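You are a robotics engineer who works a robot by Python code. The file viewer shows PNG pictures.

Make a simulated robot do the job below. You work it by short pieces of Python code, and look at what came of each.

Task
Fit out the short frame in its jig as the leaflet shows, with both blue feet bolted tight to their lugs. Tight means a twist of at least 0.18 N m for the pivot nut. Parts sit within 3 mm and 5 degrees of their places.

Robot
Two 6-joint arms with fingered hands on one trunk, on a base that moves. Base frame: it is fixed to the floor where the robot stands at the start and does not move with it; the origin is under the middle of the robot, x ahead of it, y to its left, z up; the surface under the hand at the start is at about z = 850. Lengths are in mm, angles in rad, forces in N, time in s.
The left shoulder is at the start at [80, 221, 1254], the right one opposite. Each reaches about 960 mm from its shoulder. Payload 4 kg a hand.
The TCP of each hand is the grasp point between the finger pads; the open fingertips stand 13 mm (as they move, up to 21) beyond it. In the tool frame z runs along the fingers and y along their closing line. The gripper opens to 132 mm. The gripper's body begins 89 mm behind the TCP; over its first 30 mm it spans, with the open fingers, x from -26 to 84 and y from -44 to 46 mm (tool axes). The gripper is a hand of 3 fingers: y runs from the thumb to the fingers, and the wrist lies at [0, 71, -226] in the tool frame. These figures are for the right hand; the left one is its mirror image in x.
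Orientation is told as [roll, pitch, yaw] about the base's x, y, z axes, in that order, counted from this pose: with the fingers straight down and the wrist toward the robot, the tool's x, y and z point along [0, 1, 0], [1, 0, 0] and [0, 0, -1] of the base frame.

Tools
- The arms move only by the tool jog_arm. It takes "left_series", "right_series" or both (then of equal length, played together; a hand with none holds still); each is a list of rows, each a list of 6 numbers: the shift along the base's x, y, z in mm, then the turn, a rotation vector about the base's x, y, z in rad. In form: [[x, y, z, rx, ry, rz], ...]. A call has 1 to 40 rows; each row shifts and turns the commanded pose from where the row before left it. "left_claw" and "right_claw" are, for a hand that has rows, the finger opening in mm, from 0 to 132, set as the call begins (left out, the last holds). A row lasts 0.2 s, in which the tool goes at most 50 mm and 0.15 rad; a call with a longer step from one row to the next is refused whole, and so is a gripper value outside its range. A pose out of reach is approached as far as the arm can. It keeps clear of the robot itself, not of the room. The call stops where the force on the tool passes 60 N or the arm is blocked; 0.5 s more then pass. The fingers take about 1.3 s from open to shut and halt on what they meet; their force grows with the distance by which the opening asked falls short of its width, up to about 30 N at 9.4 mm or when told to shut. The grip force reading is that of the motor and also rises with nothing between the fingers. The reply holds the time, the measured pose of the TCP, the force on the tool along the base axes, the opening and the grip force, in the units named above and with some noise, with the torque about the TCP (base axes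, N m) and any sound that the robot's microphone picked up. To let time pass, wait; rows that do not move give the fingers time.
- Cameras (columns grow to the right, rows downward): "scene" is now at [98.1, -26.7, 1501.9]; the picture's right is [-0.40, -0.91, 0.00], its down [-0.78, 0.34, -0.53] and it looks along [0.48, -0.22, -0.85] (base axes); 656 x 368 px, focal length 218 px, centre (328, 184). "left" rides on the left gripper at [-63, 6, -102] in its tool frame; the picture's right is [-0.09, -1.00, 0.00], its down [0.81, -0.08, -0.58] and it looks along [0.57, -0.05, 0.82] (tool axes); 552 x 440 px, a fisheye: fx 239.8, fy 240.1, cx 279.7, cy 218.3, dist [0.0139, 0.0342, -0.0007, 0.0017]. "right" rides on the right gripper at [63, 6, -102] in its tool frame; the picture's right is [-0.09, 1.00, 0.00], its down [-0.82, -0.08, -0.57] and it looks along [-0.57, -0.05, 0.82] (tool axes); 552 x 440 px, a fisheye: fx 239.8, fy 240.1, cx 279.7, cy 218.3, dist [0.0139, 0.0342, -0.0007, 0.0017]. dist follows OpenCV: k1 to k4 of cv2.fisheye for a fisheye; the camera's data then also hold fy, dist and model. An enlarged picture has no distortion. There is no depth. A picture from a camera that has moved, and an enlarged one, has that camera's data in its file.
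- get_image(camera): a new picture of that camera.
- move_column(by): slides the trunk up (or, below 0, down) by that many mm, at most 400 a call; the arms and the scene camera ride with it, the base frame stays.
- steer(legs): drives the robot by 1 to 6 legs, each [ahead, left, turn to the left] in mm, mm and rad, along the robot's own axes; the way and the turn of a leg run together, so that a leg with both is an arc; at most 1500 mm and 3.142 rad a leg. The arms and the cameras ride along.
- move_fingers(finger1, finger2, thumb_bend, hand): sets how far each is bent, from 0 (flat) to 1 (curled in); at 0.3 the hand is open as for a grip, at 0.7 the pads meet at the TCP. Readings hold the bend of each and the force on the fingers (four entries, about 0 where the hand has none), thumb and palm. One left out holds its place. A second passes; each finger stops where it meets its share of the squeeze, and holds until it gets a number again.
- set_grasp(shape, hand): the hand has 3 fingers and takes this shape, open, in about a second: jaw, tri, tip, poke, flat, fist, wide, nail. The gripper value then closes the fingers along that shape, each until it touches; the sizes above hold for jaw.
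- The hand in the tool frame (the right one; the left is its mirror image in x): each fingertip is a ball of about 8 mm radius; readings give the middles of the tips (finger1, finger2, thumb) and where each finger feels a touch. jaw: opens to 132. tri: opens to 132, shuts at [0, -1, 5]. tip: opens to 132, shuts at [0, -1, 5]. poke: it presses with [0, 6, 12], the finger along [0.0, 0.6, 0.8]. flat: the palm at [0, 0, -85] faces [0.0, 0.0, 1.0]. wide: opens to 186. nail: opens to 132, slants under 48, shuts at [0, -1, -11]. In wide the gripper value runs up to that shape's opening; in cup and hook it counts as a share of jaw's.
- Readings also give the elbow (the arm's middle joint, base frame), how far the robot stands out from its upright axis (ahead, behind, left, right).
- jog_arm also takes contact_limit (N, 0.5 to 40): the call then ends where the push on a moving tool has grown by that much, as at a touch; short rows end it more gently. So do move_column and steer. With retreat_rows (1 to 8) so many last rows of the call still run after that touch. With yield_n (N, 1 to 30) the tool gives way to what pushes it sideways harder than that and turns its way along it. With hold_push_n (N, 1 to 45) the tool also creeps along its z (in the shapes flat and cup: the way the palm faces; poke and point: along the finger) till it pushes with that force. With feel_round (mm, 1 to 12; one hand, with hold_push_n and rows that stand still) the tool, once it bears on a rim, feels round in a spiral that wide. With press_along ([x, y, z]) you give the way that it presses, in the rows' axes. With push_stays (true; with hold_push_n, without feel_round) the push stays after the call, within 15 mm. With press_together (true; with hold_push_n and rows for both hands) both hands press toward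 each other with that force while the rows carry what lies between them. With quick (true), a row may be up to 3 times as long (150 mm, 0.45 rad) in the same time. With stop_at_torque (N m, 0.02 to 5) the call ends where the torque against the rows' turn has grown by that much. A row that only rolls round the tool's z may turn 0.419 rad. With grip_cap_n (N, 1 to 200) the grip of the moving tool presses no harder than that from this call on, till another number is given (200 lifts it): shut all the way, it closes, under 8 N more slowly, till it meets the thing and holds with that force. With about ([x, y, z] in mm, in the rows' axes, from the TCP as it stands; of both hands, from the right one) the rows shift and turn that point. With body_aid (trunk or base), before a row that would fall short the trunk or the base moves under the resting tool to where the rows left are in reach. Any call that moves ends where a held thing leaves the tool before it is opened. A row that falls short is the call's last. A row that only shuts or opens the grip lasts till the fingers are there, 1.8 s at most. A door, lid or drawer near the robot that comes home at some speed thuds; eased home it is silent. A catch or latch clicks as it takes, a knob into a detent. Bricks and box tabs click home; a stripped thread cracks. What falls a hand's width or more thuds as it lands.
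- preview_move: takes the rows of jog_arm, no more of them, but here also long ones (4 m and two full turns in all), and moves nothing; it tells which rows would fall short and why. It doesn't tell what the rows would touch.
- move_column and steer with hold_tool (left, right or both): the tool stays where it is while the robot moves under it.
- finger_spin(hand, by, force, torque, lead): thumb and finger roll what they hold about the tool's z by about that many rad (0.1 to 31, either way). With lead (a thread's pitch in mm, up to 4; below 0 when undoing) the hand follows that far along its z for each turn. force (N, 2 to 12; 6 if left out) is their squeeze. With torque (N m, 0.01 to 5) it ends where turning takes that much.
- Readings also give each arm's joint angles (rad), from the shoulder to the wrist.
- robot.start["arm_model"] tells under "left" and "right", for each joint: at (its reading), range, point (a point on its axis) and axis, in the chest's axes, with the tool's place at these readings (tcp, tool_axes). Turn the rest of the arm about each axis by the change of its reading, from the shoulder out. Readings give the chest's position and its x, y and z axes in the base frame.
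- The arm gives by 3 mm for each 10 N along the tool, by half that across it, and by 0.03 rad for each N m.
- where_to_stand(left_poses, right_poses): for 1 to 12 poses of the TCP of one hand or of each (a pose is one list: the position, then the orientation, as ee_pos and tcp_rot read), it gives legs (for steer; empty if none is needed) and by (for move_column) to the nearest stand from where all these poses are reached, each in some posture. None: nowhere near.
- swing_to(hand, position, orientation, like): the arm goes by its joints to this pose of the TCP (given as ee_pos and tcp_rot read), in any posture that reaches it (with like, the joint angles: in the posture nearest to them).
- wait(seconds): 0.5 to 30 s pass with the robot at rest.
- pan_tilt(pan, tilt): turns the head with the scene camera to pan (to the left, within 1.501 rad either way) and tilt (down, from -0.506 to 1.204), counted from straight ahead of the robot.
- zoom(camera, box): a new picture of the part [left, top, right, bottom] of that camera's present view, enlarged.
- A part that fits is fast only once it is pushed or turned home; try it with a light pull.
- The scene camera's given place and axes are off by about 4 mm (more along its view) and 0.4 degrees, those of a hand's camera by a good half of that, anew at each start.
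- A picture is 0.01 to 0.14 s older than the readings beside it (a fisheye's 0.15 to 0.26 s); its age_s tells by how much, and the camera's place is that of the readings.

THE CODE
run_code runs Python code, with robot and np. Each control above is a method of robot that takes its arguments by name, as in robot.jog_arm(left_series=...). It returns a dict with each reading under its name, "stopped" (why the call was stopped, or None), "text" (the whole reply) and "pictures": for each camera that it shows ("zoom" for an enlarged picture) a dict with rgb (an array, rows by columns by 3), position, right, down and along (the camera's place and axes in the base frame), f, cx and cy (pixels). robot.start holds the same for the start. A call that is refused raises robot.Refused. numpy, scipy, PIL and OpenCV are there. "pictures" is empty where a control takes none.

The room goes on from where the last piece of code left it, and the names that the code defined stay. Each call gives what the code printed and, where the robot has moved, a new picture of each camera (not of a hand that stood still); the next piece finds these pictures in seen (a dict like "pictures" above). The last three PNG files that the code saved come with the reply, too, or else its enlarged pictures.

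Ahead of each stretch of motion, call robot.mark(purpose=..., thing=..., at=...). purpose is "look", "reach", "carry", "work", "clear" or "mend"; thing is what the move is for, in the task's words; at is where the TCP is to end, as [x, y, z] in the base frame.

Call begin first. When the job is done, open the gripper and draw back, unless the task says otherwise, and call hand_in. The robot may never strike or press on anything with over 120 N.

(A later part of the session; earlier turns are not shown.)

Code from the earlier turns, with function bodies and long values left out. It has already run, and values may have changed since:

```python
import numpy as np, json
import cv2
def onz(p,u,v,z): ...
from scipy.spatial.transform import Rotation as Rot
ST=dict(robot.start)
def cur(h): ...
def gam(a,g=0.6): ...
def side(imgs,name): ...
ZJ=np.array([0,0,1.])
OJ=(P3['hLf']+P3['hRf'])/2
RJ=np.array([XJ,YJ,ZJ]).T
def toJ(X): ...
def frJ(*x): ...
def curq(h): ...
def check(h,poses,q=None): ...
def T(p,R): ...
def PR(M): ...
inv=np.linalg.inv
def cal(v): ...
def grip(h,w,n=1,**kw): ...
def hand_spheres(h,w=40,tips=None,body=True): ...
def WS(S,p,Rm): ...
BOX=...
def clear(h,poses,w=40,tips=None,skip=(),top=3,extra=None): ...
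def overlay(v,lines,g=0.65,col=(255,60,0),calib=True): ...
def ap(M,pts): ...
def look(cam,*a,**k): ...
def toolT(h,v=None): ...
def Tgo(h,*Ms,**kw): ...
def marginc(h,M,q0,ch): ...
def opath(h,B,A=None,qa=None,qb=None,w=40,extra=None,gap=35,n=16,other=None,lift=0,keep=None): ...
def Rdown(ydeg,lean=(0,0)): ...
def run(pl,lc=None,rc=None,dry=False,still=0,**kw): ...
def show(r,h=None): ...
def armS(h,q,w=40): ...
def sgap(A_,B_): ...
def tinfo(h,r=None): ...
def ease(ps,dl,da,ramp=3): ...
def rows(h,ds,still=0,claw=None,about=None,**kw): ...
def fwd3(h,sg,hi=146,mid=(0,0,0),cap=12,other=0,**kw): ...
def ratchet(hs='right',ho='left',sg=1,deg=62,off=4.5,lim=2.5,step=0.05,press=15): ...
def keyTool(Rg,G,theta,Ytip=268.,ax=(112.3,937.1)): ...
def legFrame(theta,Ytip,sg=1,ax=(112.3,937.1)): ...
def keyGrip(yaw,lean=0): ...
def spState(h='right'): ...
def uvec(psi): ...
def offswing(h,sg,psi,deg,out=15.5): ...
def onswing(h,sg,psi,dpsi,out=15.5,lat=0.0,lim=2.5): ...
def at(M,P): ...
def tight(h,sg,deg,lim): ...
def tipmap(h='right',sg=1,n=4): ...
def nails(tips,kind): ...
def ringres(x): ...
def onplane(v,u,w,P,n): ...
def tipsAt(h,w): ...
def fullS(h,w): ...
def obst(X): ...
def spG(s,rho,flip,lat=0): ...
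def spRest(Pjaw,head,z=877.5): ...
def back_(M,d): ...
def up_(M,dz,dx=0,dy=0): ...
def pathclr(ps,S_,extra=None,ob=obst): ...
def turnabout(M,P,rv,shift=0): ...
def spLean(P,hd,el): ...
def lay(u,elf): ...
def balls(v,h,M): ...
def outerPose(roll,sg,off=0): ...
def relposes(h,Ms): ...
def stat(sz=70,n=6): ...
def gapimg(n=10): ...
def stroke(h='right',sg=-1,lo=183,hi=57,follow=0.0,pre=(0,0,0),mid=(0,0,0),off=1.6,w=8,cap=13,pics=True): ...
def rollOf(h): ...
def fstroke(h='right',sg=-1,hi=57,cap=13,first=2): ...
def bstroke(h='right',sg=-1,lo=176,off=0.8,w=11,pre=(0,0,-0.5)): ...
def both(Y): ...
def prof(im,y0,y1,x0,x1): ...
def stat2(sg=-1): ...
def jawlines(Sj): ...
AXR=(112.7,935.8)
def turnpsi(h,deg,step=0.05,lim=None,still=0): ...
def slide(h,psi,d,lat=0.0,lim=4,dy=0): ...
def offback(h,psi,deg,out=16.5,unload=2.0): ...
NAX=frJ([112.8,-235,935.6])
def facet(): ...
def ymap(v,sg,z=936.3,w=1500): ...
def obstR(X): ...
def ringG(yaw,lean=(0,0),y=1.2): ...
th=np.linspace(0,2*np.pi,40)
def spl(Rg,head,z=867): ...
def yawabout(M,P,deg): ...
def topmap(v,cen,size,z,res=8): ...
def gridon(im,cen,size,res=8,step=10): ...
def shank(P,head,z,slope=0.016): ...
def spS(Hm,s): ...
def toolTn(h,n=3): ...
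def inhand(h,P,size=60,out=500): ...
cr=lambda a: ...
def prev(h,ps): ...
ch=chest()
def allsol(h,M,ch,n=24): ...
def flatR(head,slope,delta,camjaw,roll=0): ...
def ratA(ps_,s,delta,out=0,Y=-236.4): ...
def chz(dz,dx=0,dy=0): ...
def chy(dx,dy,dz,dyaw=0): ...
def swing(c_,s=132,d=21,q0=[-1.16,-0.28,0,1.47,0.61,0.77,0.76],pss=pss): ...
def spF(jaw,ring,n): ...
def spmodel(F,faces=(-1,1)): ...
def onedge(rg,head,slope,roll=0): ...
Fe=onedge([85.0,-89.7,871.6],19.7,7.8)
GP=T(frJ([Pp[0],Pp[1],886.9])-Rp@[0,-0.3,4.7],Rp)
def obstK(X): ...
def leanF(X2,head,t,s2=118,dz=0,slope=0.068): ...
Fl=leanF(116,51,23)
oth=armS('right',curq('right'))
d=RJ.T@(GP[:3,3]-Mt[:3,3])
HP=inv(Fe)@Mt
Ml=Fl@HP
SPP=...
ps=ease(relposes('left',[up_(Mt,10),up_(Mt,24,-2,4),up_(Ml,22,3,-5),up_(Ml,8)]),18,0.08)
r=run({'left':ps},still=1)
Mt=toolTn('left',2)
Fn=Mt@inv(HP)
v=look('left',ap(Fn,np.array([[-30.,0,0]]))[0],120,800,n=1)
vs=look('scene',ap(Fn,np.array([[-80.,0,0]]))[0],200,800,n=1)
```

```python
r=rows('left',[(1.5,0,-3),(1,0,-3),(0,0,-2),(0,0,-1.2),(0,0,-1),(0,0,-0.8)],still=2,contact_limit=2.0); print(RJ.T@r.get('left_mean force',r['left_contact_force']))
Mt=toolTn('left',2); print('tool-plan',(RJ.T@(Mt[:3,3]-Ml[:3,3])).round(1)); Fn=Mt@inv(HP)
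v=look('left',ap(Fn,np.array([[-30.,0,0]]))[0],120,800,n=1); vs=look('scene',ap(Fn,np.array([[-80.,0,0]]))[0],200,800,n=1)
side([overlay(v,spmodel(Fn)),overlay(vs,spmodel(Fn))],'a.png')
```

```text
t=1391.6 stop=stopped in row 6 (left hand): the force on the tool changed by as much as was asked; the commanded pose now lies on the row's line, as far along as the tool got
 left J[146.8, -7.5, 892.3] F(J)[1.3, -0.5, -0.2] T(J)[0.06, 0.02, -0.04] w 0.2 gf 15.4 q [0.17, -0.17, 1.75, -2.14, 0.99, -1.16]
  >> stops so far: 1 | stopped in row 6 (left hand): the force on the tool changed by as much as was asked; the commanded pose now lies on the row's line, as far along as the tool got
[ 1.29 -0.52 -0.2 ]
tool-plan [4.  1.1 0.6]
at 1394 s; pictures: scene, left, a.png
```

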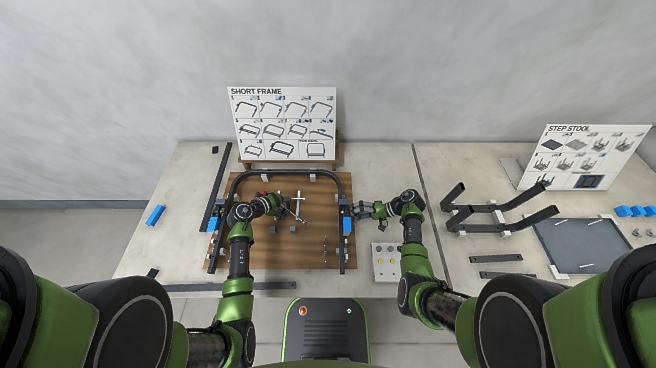

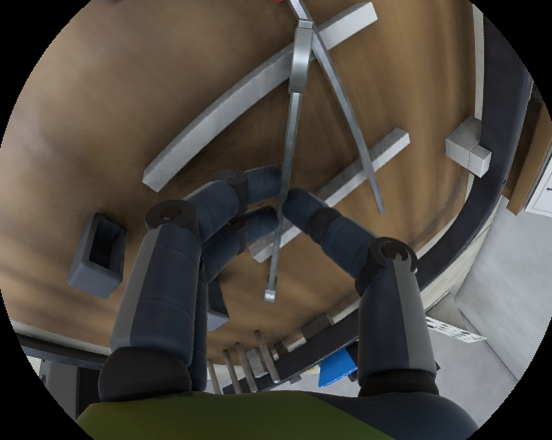

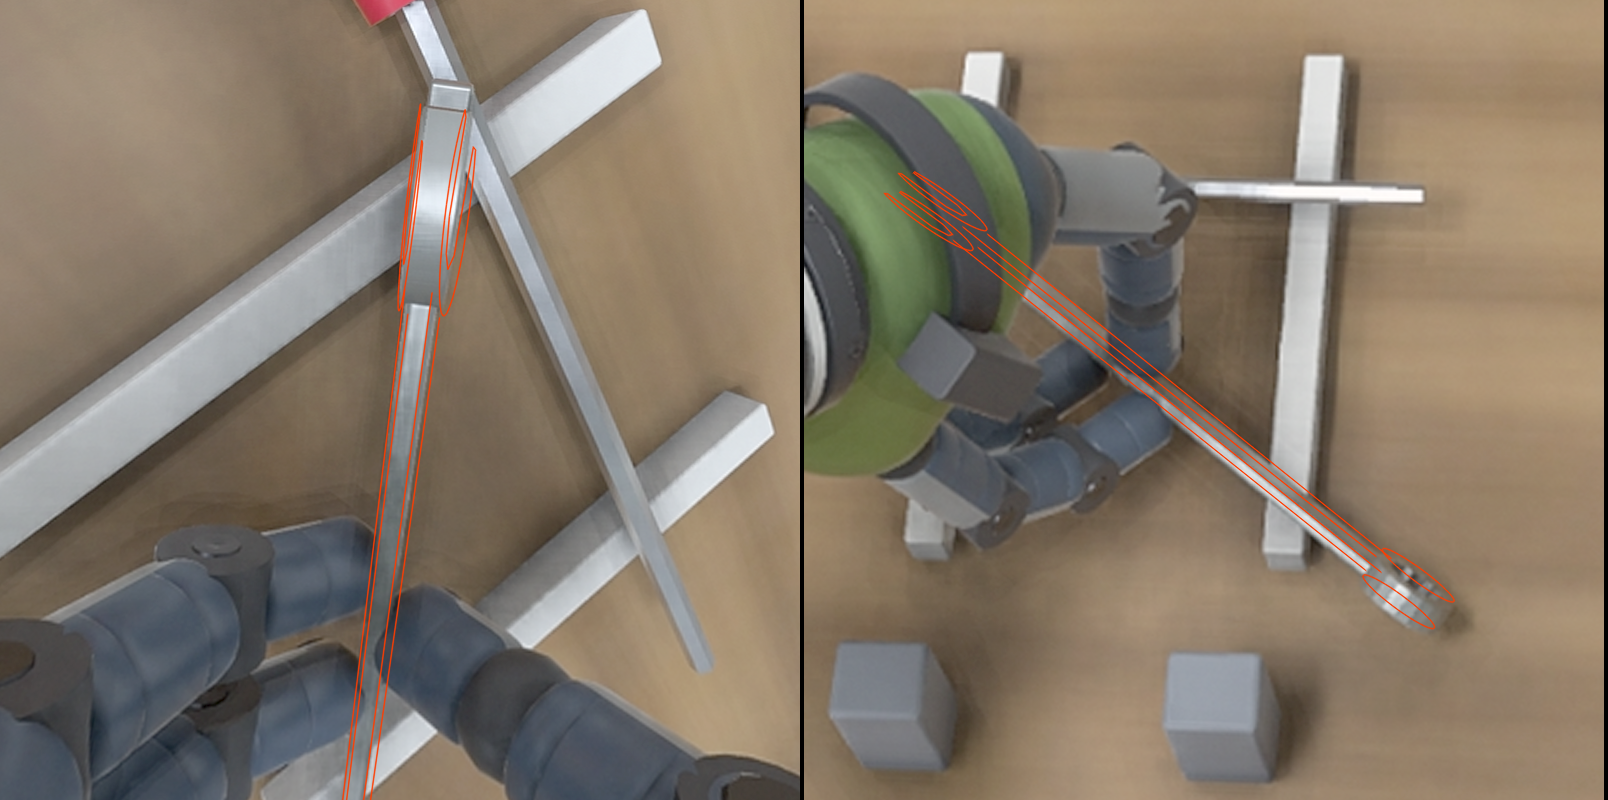

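```python
r=grip('left',38,1); tinfo('left',r)
v=look('left',frJ([160,15,878]),170,900,n=2); vs=look('scene',frJ([140,-20,878]),200,800,n=2)
side([gridon(topmap(v,(150,5),150,879.5,6),(150,5),150,6),gridon(topmap(vs,(140,-20),180,879.5,5),(140,-20),180,5,20)],'a.png')
```

```text
t=1397.2 stop=None
 left J[146.7, -8.0, 891.8] F(J)[-0.1, 0.9, 0.3] T(J)[0.01, 0.0, 0.02] w 37.4 gf 0.0 q [0.16, -0.17, 1.74, -2.14, 0.99, -1.16]
  >> stops so far: 1
  tips [[-11.7, 27.2, 4.6], [12.3, 26.6, 4.9], [0.0, -28.4, 4.1]] forces [0.0, 0.1, 0.0, 0.0, 0.0, 0.0]
  tipsJ [[135.7, 15.4, 876.0], [120.7, -3.3, 877.5], [167.8, -25.5, 898.9]] TCP [146.4  -7.9 891.6]
   [] tips [[-11.7, 27.2, 4.6], [12.3, 26.6, 4.9], [0.0, -28.4, 4.1]] F [0.0, 0.1, 0.0, 0.0, 0.0, 0.0]
at 1400 s; pictures: scene, left, a.png
```

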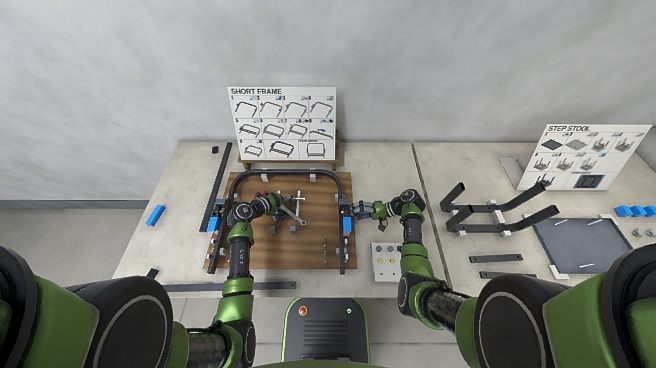

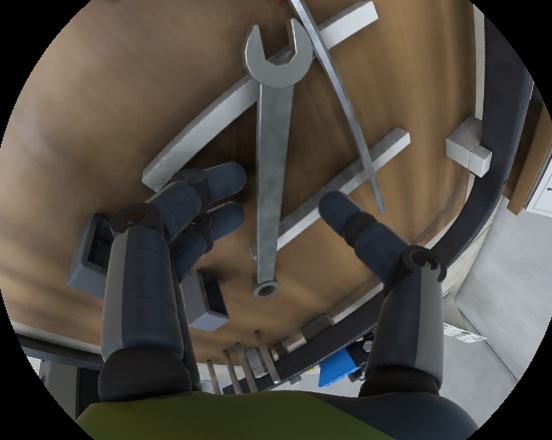

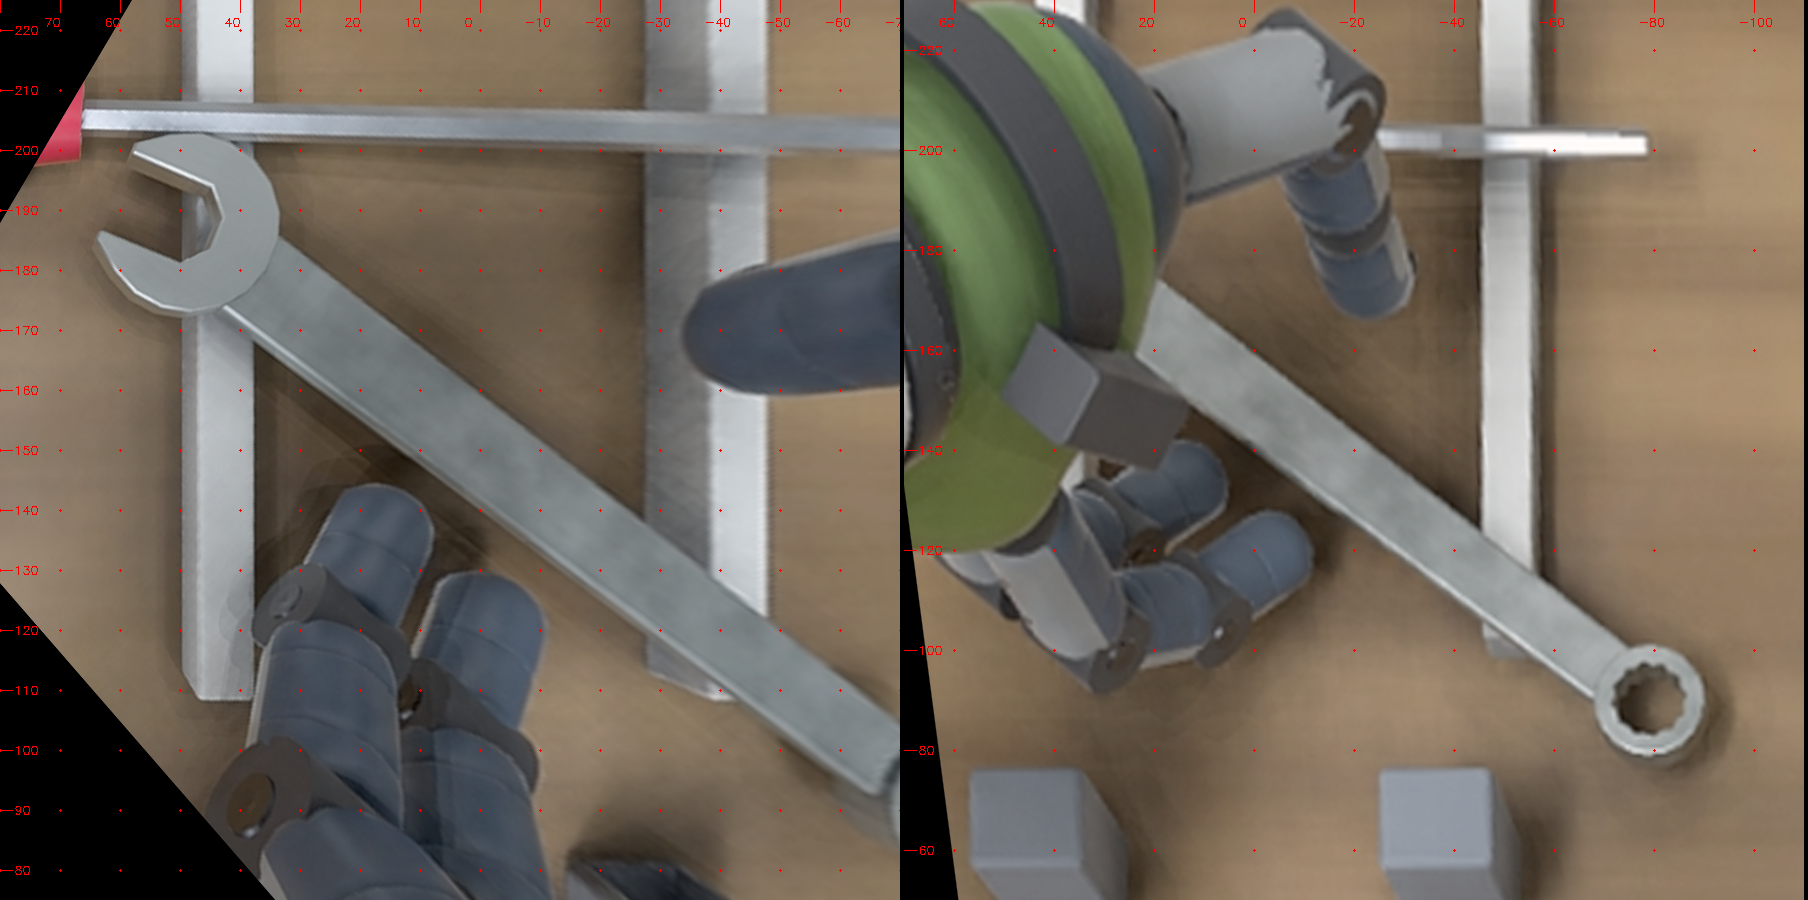

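```python
def spmodel(F,faces=(-1,1),L=11.8):
    Ls=[]; c15,s15=np.cos(np.radians(15)),np.sin(np.radians(15))
    for f in faces:
        for s_ in(-1,1): Ls.append(ap(F,np.array([[-13,s_*7.6,f*2.1],[-151,s_*6.1,f*2.1]])))
        Ls.append(ap(F,np.c_[-160+10.8*np.cos(th),10.8*np.sin(th),np.full(40,f*4.)]))
        a=np.linspace(np.radians(42),np.radians(318),30); P=np.vstack([[L,6.9],[L,7.9],np.c_[0.0+14.4*np.cos(a),14.8*np.sin(a)],[L,-7.9],[L,-6.9],[-3,-6.9],[-6,-2.6],[-6,2.6],[-3,6.9],[L,6.9]])
        Ls.append(ap(F,np.c_[P[:,0]*c15-P[:,1]*s15,P[:,0]*s15+P[:,1]*c15,np.full(len(P),f*3.1)]))
    return Ls
def flatF(jw,head,z=878.1,slope=0.008):
    a=np.radians(head); j=np.array([np.cos(a),np.sin(a),slope]); J_=np.array([jw[0],jw[1],z]); return spF(J_,J_-160*j,[0,0,1])
Ff=flatF([187.3,47.0],52.3)
vj=look('left',frJ([182,40,880]),60,800,n=2); vr_=look('left',frJ([110,-52,878]),90,600,n=2)
side([overlay(vj,spmodel(Ff,(1,))),overlay(vr_,spmodel(Ff,(1,))),overlay(vs,spmodel(Ff,(1,)))[100:700,200:790]],'a.png')
```

```text
at 1404 s; pictures: none, as the robot has not moved
```

```python
side([overlay(vj,spmodel(Ff,(1,))),overlay(vr_,spmodel(Ff,(1,)))],'a.png'); side([overlay(vs,spmodel(Ff,(1,)))],'b.png')
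```

```text
at 1404 s; pictures: a.png, b.png
```

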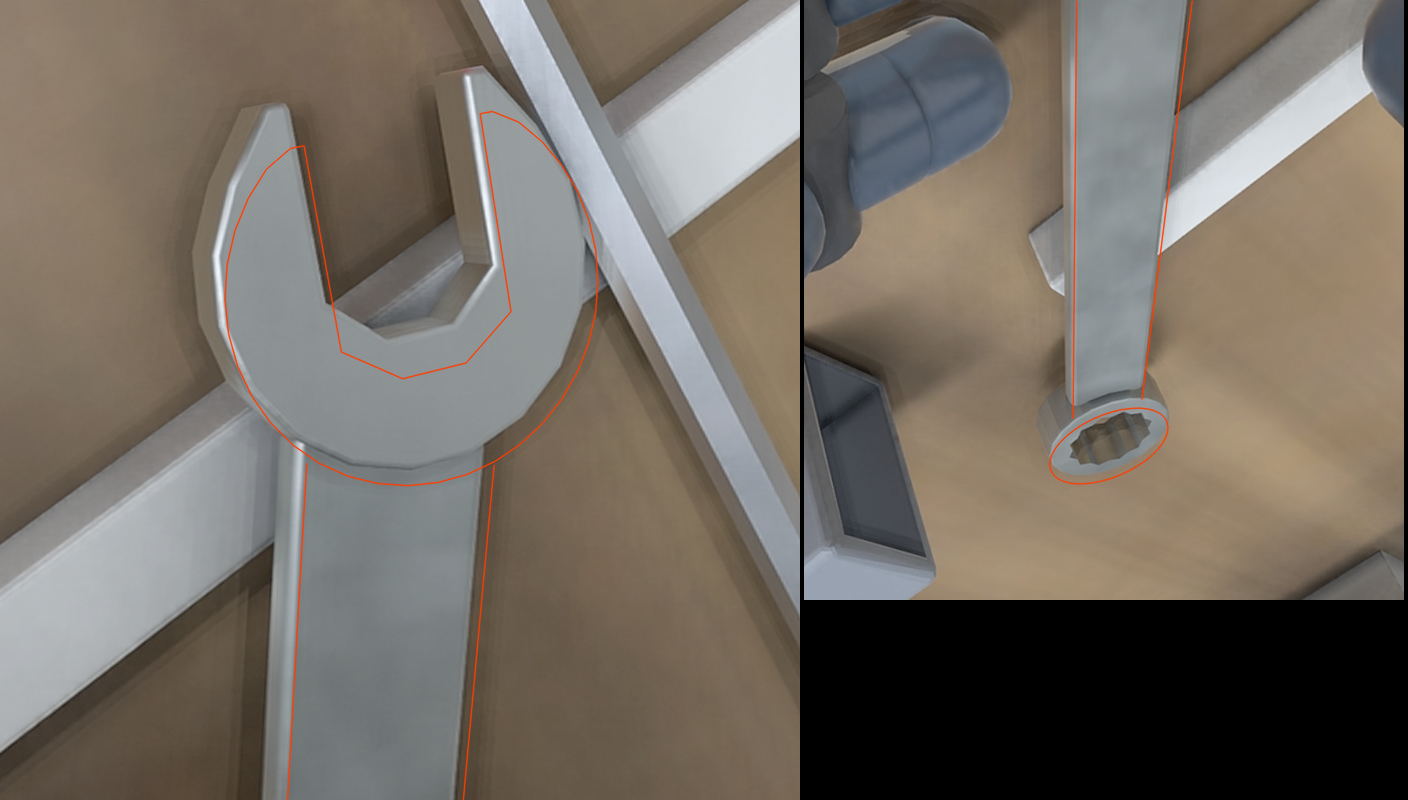

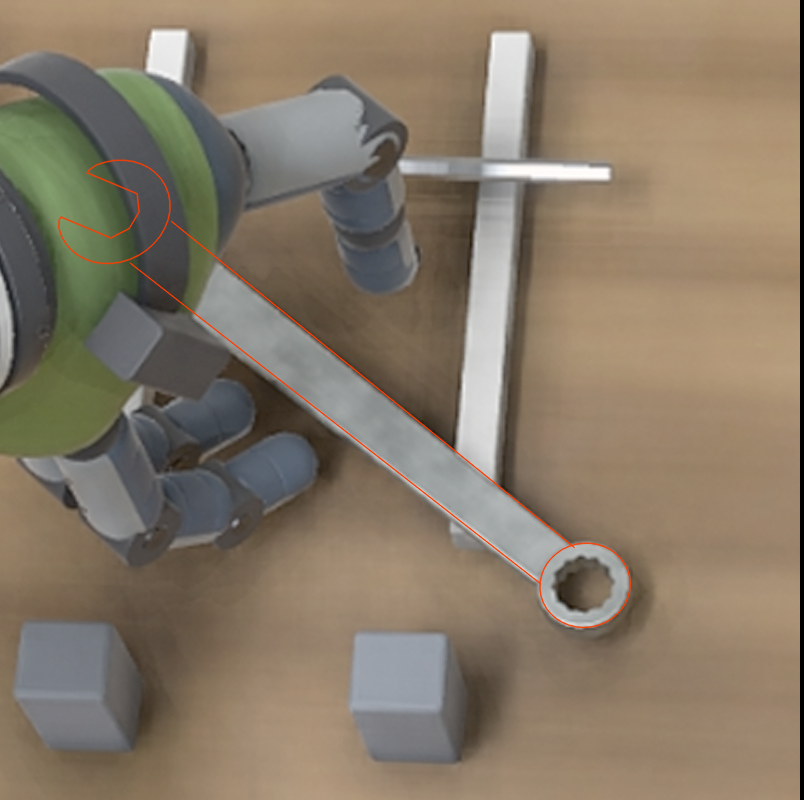

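```python
px=[(290,106),(327,302),(386,340),(457,330),(500,266),(472,72),(484,68),(540,135),(578,205),(582,280),(558,350),(522,408),(470,452),(408,466),(340,460),(275,420),(230,355),(215,260),(232,182),(272,106)]
c_v=cal(vj); P=np.array([ap(inv(Ff),np.array([onz(c_v,p,881.2)]))[0] if False else ap(inv(Ff),np.array([(lambda o,d:o+d*((frJ([0,0,881.2])-o)@ZJ)/(d@ZJ))(np.array(c_v['position']),np.array(c_v['along'])+np.array(c_v['right'])*(p[0]-c_v['cx'])/c_v['f']+np.array(c_v['down'])*(p[1]-c_v['cy'])/c_v['f'])]))[0] for p in px])
d1=P[0]-P[1]; d2=P[5]-P[4]; print('face angles',np.degrees(np.arctan2(d1[1],d1[0])),np.degrees(np.arctan2(d2[1],d2[0])))
a15=np.radians(15); Rz=Rot.from_rotvec([0,0,a15]).as_matrix(); Q=P@Rz; o=(Q[1]+Q[4])/2+[4.3,0,0]; o[2]=0; print('seat in jaw axes',o.round(2),'in shank frame',(Rz@o).round(2)); print((Q-o)[:,:2].round(1).tolist())
```

```text
face angles 15.247466566411731 14.093426264079543
seat in jaw axes [4.95 0.35 0.  ] in shank frame [4.69 1.62 0.  ]
[[9.7, 7.0], [-4.2, 6.9], [-7.9, 3.0], [-8.4, -2.6], [-4.4, -6.9], [9.9, -7.2], [10.0, -8.2], [4.5, -11.9], [-1.2, -14.2], [-6.8, -13.6], [-11.7, -10.7], [-15.4, -6.9], [-17.6, -2.1], [-17.4, 3.1], [-15.6, 8.2], [-11.6, 12.4], [-6.3, 14.7], [0.3, 14.4], [5.3, 12.1], [9.9, 8.3]]
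at 1404 s; pictures: none, as the robot has not moved
```

```python
JAW=(Q-o)[:,:2].copy(); SJ=Ff@T([4.69,1.62,0],Rz)
def jawpoly(S,z=3.1): return [ap(S,np.c_[np.vstack([JAW,JAW[:1]]),np.full(len(JAW)+1,z)])]
Ps=ap(Ff,np.array([[-68.3,0.6,0]]))[0]; print('grip point',toJ(Ps).round(1))
yw=142.3; lv=0.045*np.array([np.cos(np.radians(yw)),np.sin(np.radians(yw))])+0.008*np.array([np.cos(np.radians(52.3)),np.sin(np.radians(52.3))])
Re=Rdown(yw,tuple(lv)); GE=T(Ps-Re@[0,-0.1,4.0],Re); print(toJ(GE[:3,3]).round(1),marginc('left',GE,curq('left'),ch))
SPW=np.array([np.r_[ap(Ff,np.array([[-k,y,0]]))[0],2.3] for k in range(30,115,3) for y in(-4.6,0.6,5.6)])
Mt=toolTn('left',2); ps=ease(relposes('left',[GE]),10,0.07)
print(pathclr(ps,fullS('left',38),extra=SPW,ob=obstK))
r=run({'left':ps},still=1,contact_limit=2.5)
Mt=toolTn('left',3); print('tool-plan',(RJ.T@(Mt[:3,3]-GE[:3,3])).round(1),(RJ.T@Rot.from_matrix(Mt[:3,:3]@GE[:3,:3].T).as_rotvec()*1000).round()); tinfo('left',r)
vj2=look('left',frJ([182,40,880]),60,800,n=2); vg=look('left',Ps,90,800,n=1)
side([overlay(vj2,jawpoly(SJ)),overlay(vg,spmodel(Ff@T([1.3,0.6,0],np.eye(3)),(1,)))],'a.png')
```

```text
grip point [145.1  -6.7 877.6]
[145.1  -6.7 881.6] (0.1, [-0.05, -0.02, 0.0, 1.71, -2.76, 1.15, -0.67])
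(array([12.8,  6.9,  3.7, 18.1, 10. , 36.5, 56. ,  4.5]), array([ 6,  0,  0, 10,  0, 10,  0,  0]))
 left: 10 rows, ik err 0.0000, margins [1.7  0.29 0.81 0.1  0.86 1.85], end q [-0.05 -0.02  0.    1.71 -2.76  1.15 -0.67], elbow zmin 1107
t=1409.3 stop=None
 left J[144.5, -5.3, 880.2] F(J)[-0.2, -0.4, -0.4] T(J)[-0.02, -0.03, -0.02] w 37.4 gf 0.1 q [-0.05, -0.03, 1.72, -2.76, 1.14, -0.67]
  >> stops so far: 1
  left J [144.5  -5.3 880.2]  miss(J) [-0.9  1.6 -1.6] rot miss [-2. -1.  1.]
tool-plan [-0.3  0.7 -1.1] [-2. -3.  0.]
  tipsJ [[130.3, 20.0, 877.0], [116.1, 0.6, 876.5], [167.2, -23.2, 875.1]] TCP [144.8  -6.  880.4]
   [] tips [[-11.7, 27.2, 4.6], [12.3, 26.6, 4.9], [0.0, -28.4, 4.1]] F [0.0, 0.0, 0.0, 0.1, 0.0, 0.1]
at 1412 s; pictures: scene, left, a.png
```

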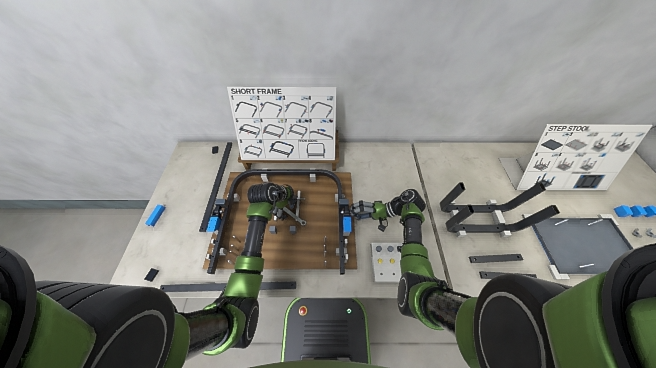

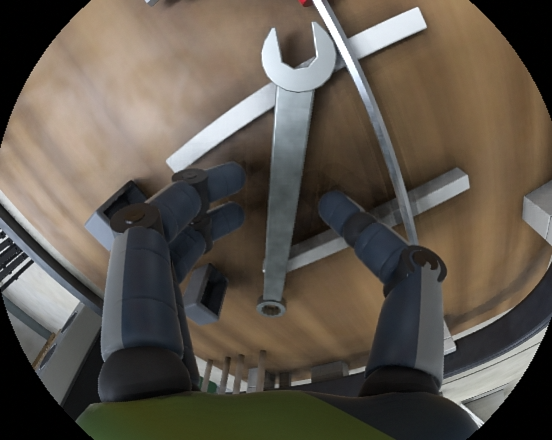

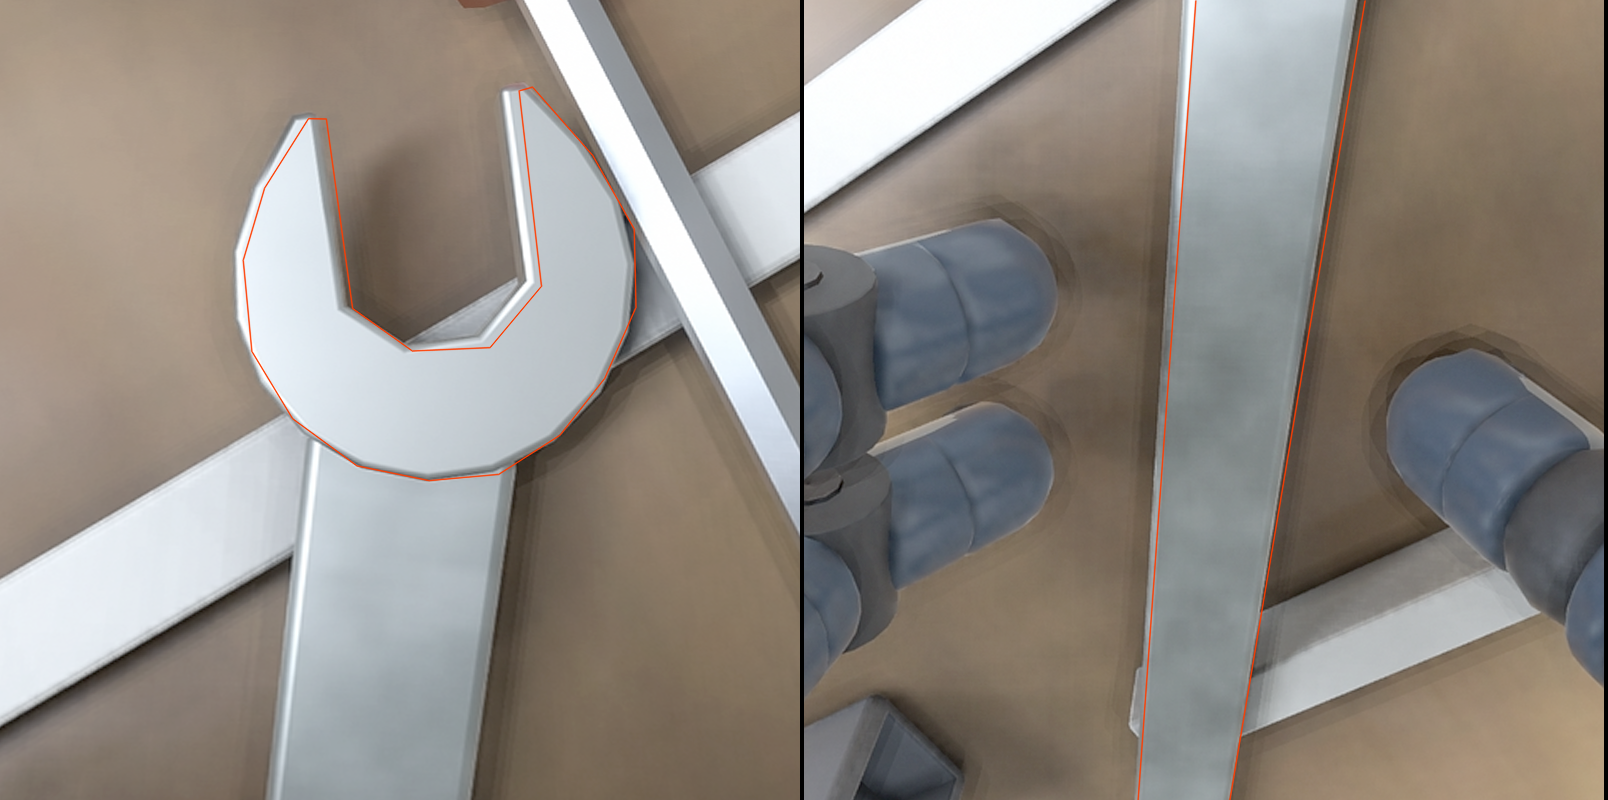

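```python
r=rows('left',[(0.3,-0.3,1.3)],still=2,claw=24)
Mt=toolTn('left',4); print('tool-plan',(RJ.T@(Mt[:3,3]-GE[:3,3])).round(1),'enc',(RJ.T@(cur('left')[0]-GE[:3,3])).round(1))
F0=RJ.T@np.array(ST['right_contact_force']); print('right F',F0.round(1),ST['right_fingertips'],ST['right_finger forces'])
SJ=T(SJ[:3,3]+Re[:,1]*0.65+ZJ*0.3,SJ[:3,:3]); Sp_t=inv(Mt)@SJ; print(Sp_t.round(2))
YJAW=-234.9; PIT=np.radians(3.0)
def jawF(psi,out,Y=None,lat=0,pit=None):
    u_=uvec(psi); x=-u_; z=np.array([0,1.,0]); y=np.cross(z,x); R_=np.array([x,y,z]).T@Rot.from_rotvec([0,-(PIT if pit is None else pit),0]).as_matrix()
    return T(frJ(np.array([AXR[0],YJAW if Y is None else Y,AXR[1]])+u_*out+y*lat),RJ@R_)
def jawT(*a,**k): return jawF(*a,**k)@inv(Sp_t)
print('ring Y',toJ(ap(jawF(84,0),np.array([[-158,41.5,0]]))[0]).round(1))
SPS=np.array([np.r_[ap(Sp_t,np.array([[-3-k*0.966,0.3+k*0.259,0]]))[0],r_] for k,r_ in [(0,14.6),(20,7.5),(40,7.5),(60,7),(100,7),(120,7),(140,6.5),(160,10.6)]])
Sf=fullS('left',10); q=[-0.2,-0.17,0,1.52,-1.13,0.77,-0.62]
for ps_,o_ in((84,30),(84,0),(58,14),(58,0),(100,0),(115,0),(125,0),(125,14),(130,0)):
    M=jawT(ps_,o_); m,q=marginc('left',M,q,ch); W=WS(Sf,*PR(M)); X=(W[:,:3]-OJ)@RJ; dk=(obstK(X)-W[:,3]); df=obstR(X)-W[:,3]
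    print(ps_,o_,toJ(M[:3,3]).round(),m,q[4:],'foot %.1f pins %.0f capR %.0f(%d) board %.0f rail %.0f'%(df[0].min(),df[2].min(),dk[5].min(),dk[5].argmin(),dk[2].min(),dk[0].min()),'gapR %.0f'%sgap(W,oth))
```

```text
t=1415.6 stop=None
 left J[145.4, -7.5, 880.8] F(J)[0.3, -0.8, -1.2] T(J)[0.02, 0.0, 0.03] w 23.5 gf 0.1 q [-0.06, -0.03, 1.72, -2.76, 1.15, -0.66]
  >> stops so far: 1
tool-plan [ 0.1 -0.6 -0.5] enc [ 0.3 -0.8 -0.8]
right F [ 0.4 -3.   0.2] [[12.1, 3.3, -11.7], [-11.8, 3.5, -10.8], [0.0, -1.0, -14.9]] [0.1, 0.0, 0.1, 0.1, 0.0, 0.1]
[[ -0.97   0.26  -0.   -73.44]
 [  0.26   0.97   0.04   1.89]
 [  0.01   0.04  -1.     3.3 ]
 [  0.     0.     0.     1.  ]]
ring Y [  87.9 -243.2 1097.1]
84 30 [ 107. -235. 1039.] 0.33 [-1.4, 0.77, -0.33] foot 65.3 pins 95 capR 85(52) board 98 rail 105 gapR 42
84 0 [ 103. -235. 1009.] 0.35 [-1.32, 0.79, -0.46] foot 35.8 pins 69 capR 55(52) board 68 rail 81 gapR 17
58 14 [ 144. -235. 1017.] 0.45 [-1.8, 0.81, 0.31] foot 44.2 pins 99 capR 88(49) board 78 rail 89 gapR 30
58 0 [ 136. -235. 1005.] 0.44 [-1.76, 0.8, 0.27] foot 31.9 pins 90 capR 77(52) board 67 rail 80 gapR 20
100 0 [  84. -235. 1003.] 0.32 [-1.07, 0.9, -0.89] foot 26.3 pins 49 capR 37(52) board 67 rail 81 gapR 20
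115 0 [  67. -235.  994.] 0.32 [-0.92, 1.06, -1.24] foot 14.5 pins 30 capR 19(52) board 46 rail 76 gapR 25
125 0 [  58. -235.  985.] 0.33 [-0.86, 1.2, -1.45] foot 6.2 pins 19 capR 7(52) board 29 rail 68 gapR 30
125 14 [  50. -235.  996.] 0.29 [-0.87, 1.17, -1.42] foot 15.8 pins 24 capR 20(52) board 40 rail 80 gapR 38
130 0 [  54. -235.  980.] 0.34 [-0.84, 1.27, -1.54] foot 2.1 pins 14 capR 1(52) board 20 rail 63 gapR 32
at 1417 s; pictures: scene, left
```

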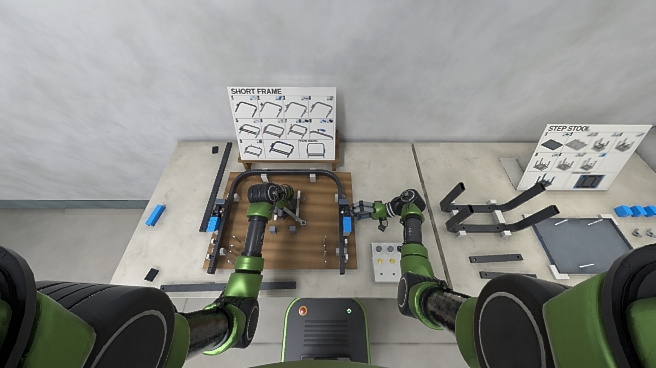

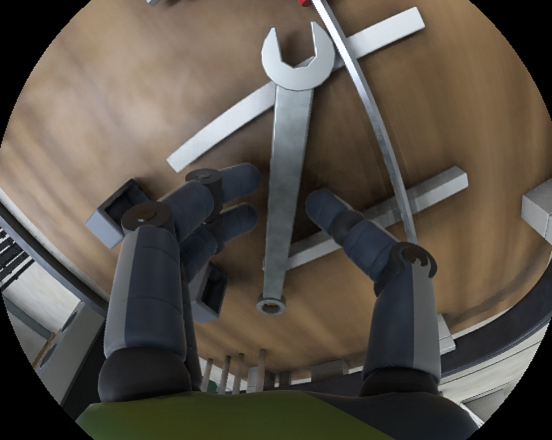

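```python
vs=look('scene',frJ([112.8,-262,938]),70,800,n=3); vr=look('right',frJ([112.8,-268,936]),45,800,n=2)
Mr=toolTn('right',2); print('right tool',toJ(Mr[:3,3]).round(1),(RJ.T@Mr[:3,:3]).round(2)); tp=np.array(ST['right_fingertips']); print([toJ(x).round(1).tolist() for x in ap(Mr,nails(tp,'nail')[:,:3])])
hc=lambda Y,r_:[frJ([112.8+r_*np.cos(a),Y,935.7+r_*np.sin(a)]) for a in th]
side([overlay(vs,[hc(-266.5,6.5),hc(-233,7.5)]),overlay(vr,[hc(-266.5,6.5)],0.5)],'a.png')
```

```text
right tool [ 114.3 -262.1  938.1] [[-1.    0.06 -0.02]
 [-0.02  0.01  1.  ]
 [ 0.06  1.   -0.  ]]
[[105.3, -266.4, 938.8], [99.3, -266.5, 939.1], [129.1, -265.1, 937.6], [123.1, -265.2, 938.0], [117.3, -268.8, 937.0], [111.3, -268.9, 937.4]]
at 1422 s; pictures: a.png
```

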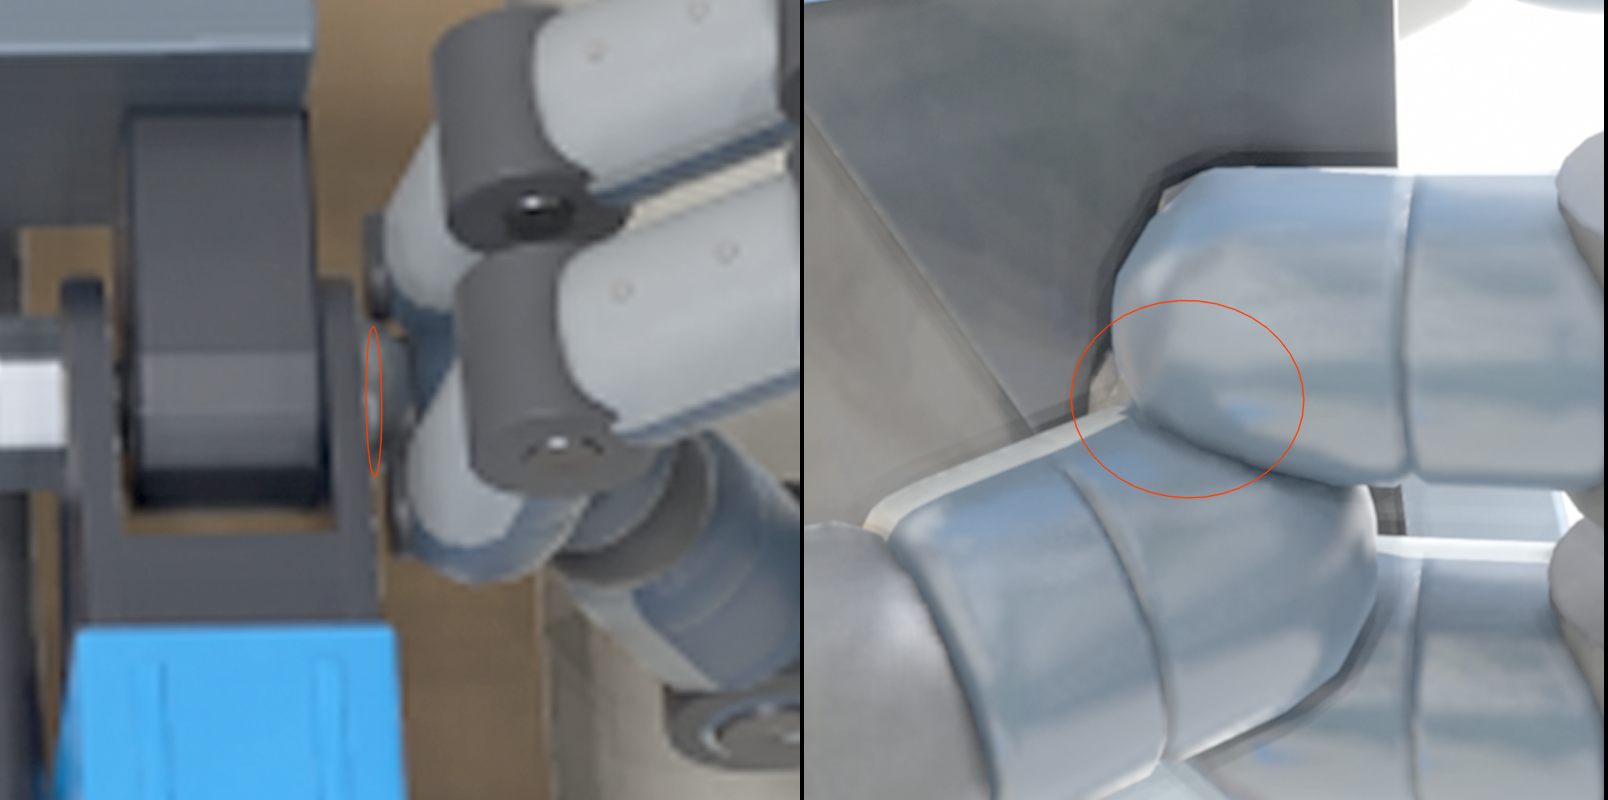

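```python
robot.mark(purpose='work',thing='pivot bolt head',at=cur('right')[0].round().tolist())
r=show(robot.jog_arm(right_series=[[0]*6]*4,hold_push_n=12,push_stays=True),'right')
robot.mark(purpose='reach',thing='spanner',at=GE[:3,3].round().tolist())
r=rows('left',[(-0.1,0.3,0.8)],still=2); print('rightF',(RJ.T@r['right_contact_force']).round(1),toJ(r['right_ee_pos']).round(1))
Mt=toolTn('left',4); print('tool-plan',(RJ.T@(Mt[:3,3]-GE[:3,3])).round(1),'enc',(RJ.T@(cur('left')[0]-GE[:3,3])).round(1))
Sp_t=inv(Mt)@SJ
oth=armS('right',curq('right'))
kb=BOX.pop('key'); BOX['key']=([106,-85,860],[245,122,886])
pth=opath('left',PR(jawT(84,34)),A=PR(up_(Mt,30)),qb=[-0.2,-0.17,0,1.52,-1.4,0.77,-0.33],w=12,extra=SPS,gap=30,other=oth)
toNut=ease([cur('left'),PR(up_(Mt,12))]+pth+[PR(jawT(84,22))],24,0.085,ramp=4); print(len(toNut)); clear('left',toNut[5:-3],w=12,extra=SPS,top=4)
print(min(sgap(WS(np.vstack([hand_spheres('left',12),SPS]),p,R_),oth) for p,R_ in toNut)); print(prev('left',toNut)); check('left',toNut)
print([(toJ(p).round().tolist(),toJ(R_@Sp_t[:3,3]+p).round().tolist()) for p,R_ in toNut[::3]])
```

```text
t=1423.5 stop=None
 right J[112.7, -261.4, 937.2] F(J)[-1.2, -10.1, -0.9] T(J)[0.05, -0.0, -0.01] w 0.0 gf 20.1 q [0.23, 0.11, 1.26, -2.32, 1.66, 1.3]
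  >> stops so far: 1
t=1425.3 stop=None
 left J[145.9, -7.1, 883.4] F(J)[0.2, 0.0, 0.0] T(J)[0.02, -0.02, -0.01] w 23.0 gf 0.1 q [-0.05, -0.03, 1.73, -2.76, 1.15, -0.67]
  >> stops so far: 1
rightF [  0.  -11.4  -1.9] [ 113.7 -260.3  936.2]
tool-plan [ 0.6 -0.4  1.6] enc [ 0.8 -0.3  1.8]
27
 clear left [('blockR', (13.1, 18, 53)), ('earR', (18.2, 18, 53)), ('lugR', (22.9, 18, 53)), ('footR', (26.9, 18, 53))]
2.290953796528038
[]
 left: 26 rows, ik err 0.0000, margins [1.71 0.27 0.63 0.1  0.78 2.33], end q [-0.16 -0.12  0.    1.58 -1.38  0.79 -0.37], elbow zmin 1109
[([146.0, -7.0, 883.0], [189.0, 52.0, 879.0]), ([146.0, -7.0, 911.0], [188.0, 52.0, 907.0]), ([141.0, -40.0, 950.0], [182.0, 19.0, 935.0]), ([131.0, -73.0, 973.0], [168.0, -18.0, 944.0]), ([119.0, -103.0, 988.0], [153.0, -54.0, 945.0]), ([108.0, -131.0, 1002.0], [136.0, -92.0, 947.0]), ([98.0, -159.0, 1016.0], [121.0, -133.0, 952.0]), ([95.0, -193.0, 1030.0], [111.0, -182.0, 960.0]), ([107.0, -233.0, 1042.0], [116.0, -234.0, 969.0])]
at 1429 s; pictures: scene
```

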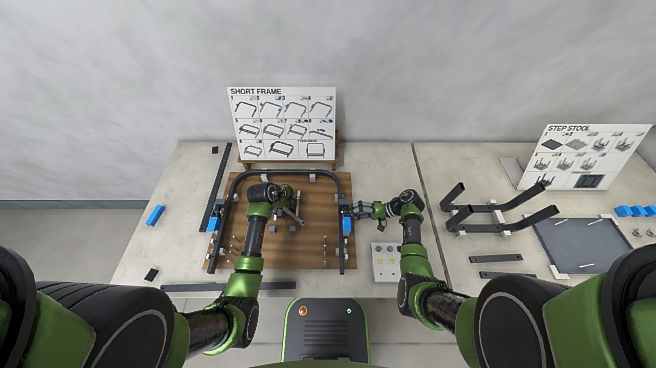

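```python
for k in range(3):
    Mt=toolTn('left',3); e=0.6*RJ.T@(Mt[:3,3]-GE[:3,3])+0.4*RJ.T@(cur('left')[0]-GE[:3,3]); print('err',e.round(2))
    if abs(e[2]-0.1)<0.55: break
    r=rows('left',[(-e[0]*0.5,-e[1]*0.5,-(e[2]-0.1)*0.7)],still=2)
print('rightF',(RJ.T@r['right_contact_force']).round(1),toJ(r['right_ee_pos']).round(1))
```

```text
err [ 0.68 -0.35  1.69]
t=1432.2 stop=None
 left J[145.3, -6.4, 881.5] F(J)[-0.0, 0.1, 0.0] T(J)[0.0, 0.0, -0.02] w 23.0 gf 0.0 q [-0.05, -0.03, 1.72, -2.76, 1.15, -0.67]
  >> stops so far: 1
err [ 0.17  0.19 -0.16]
rightF [ -0.8 -11.8  -0.7] [ 113.7 -260.3  936.2]
at 1433 s; pictures: scene
```

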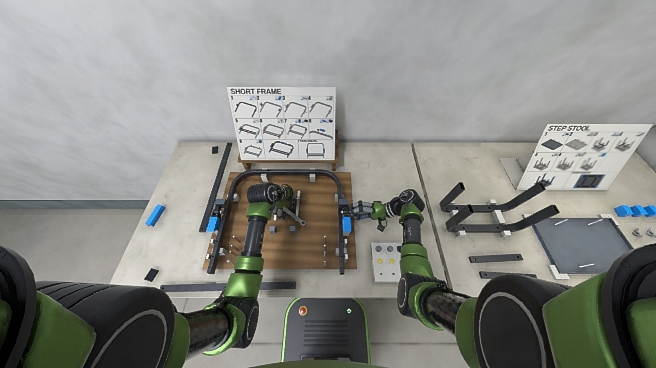

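```python
def jmap(out=None,dpsi=0,res=14,n=1,zp=3.0,poly=True):
    Sw=T(*cur('left'))@Sp_t; v_=look('left',ap(Sw,np.array([[3.,0,3]]))[0],62,900,n=n); Sw=toolT('left',v_)@Sp_t; c_v=cal(v_)
    xs=np.arange(24,-21,-1/res); ys=np.arange(20,-20,-1/res); Yg,Xg=np.meshgrid(ys,xs); W=ap(Sw,np.c_[Xg.ravel(),Yg.ravel(),np.full(Xg.size,zp)])-c_v['position']
    zz=W@c_v['along']; mu=(c_v['cx']+c_v['f']*(W@c_v['right'])/zz-0.5).reshape(Xg.shape); mv=(c_v['cy']+c_v['f']*(W@c_v['down'])/zz-0.5).reshape(Xg.shape)
    im=cv2.remap(gam(v_['rgb'],0.6),mu.astype(np.float32),mv.astype(np.float32),cv2.INTER_LINEAR)
    P2=lambda P:np.round(np.c_[(20-P[:,1])*res,(24-P[:,0])*res]*8).astype(np.int32)
    if poly: cv2.polylines(im,[P2(JAW)],True,(255,60,0),1,cv2.LINE_AA,3)
    if out is not None:
        a=np.radians(np.arange(6)*60+dpsi); cv2.polylines(im,[P2(np.c_[out-7.5*np.cos(a),7.5*np.sin(a)])],True,(0,255,0),1,cv2.LINE_AA,3)
    return im
def jstate():
    M=toolT('left')@Sp_t; u_=-(RJ.T@M[:3,0]); psi=np.degrees(np.arctan2(u_[2],u_[0])); d=toJ(M[:3,3])-toJ(NAX)
    return dict(psi=round(psi,1),out=round(float(d@uvec(psi)),1),lat=round(float(d@uvec(psi+90)),1),Y=round(toJ(M[:3,3])[1],1))
rawL=lambda:cr(robot.get_image(camera='left')['pictures']['left']['rgb'])
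cr=lambda a: cv2.resize(a[0:330,235:350],None,fx=2,fy=2,interpolation=cv2.INTER_CUBIC)
Mt=toolTn('left',2); Sp_t=inv(Mt)@SJ; j0=jmap(); ra=rawL()
r=grip('left',0,1,grip_cap_n=14); w0=r['left_width']; ff=r['left_finger forces']; tinfo('left',r); rb=rawL()
if 9<w0<17 and min(ff[0],ff[1])>3 and ff[4]>8:
    r=rows('left',[(0,0,3),(0,0,5),(0,0,4)],still=1,contact_limit=6); print(r['left_fingertips'],r['left_finger forces'])
j1=jmap(); rc=rawL(); side([j0,j1,ra,rb,rc],'a.png')
```

```text
t=1438.3 stop=None
 left J[145.1, -6.9, 881.8] F(J)[-0.3, 1.0, 0.2] T(J)[-0.04, 0.0, -0.01] w 9.9 gf 14.4 q [-0.05, -0.03, 1.72, -2.76, 1.15, -0.67]
  >> stops so far: 1
  tips [[-11.9, 13.0, 4.7], [12.0, 13.9, 4.4], [0.1, -11.8, 3.5]] forces [6.7, 6.1, 0.0, 0.0, 12.8, 0.0]
  tipsJ [[142.0, 10.7, 877.5], [126.7, -7.6, 877.6], [154.3, -14.0, 877.5]] TCP [145.2  -6.8 881.5]
   ['left_touch: [[-11.8, 9.6, 4.3], [12.0, 9.2, 5.0], [-1.0, -6.2, 3.4]]'] tips [[-11.9, 13.0, 4.7], [12.0, 13.9, 4.4], [0.1, -11.8, 3.5]] F [6.7, 6.1, 0.0, 0.0, 12.8, 0.0]
t=1440.3 stop=None
 left J[144.4, -6.2, 893.9] F(J)[-0.5, 0.3, -1.2] T(J)[-0.01, 0.03, -0.01] w 10.4 gf 14.1 q [-0.05, -0.04, 1.76, -2.76, 1.18, -0.66]
  >> stops so far: 1
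[[-11.9, 13.0, 4.7], [12.0, 13.9, 4.4], [0.1, -11.8, 3.5]] [7.0, 6.7, 0.0, 0.0, 13.7, 0.0]
at 1442 s; pictures: scene, left, a.png
```

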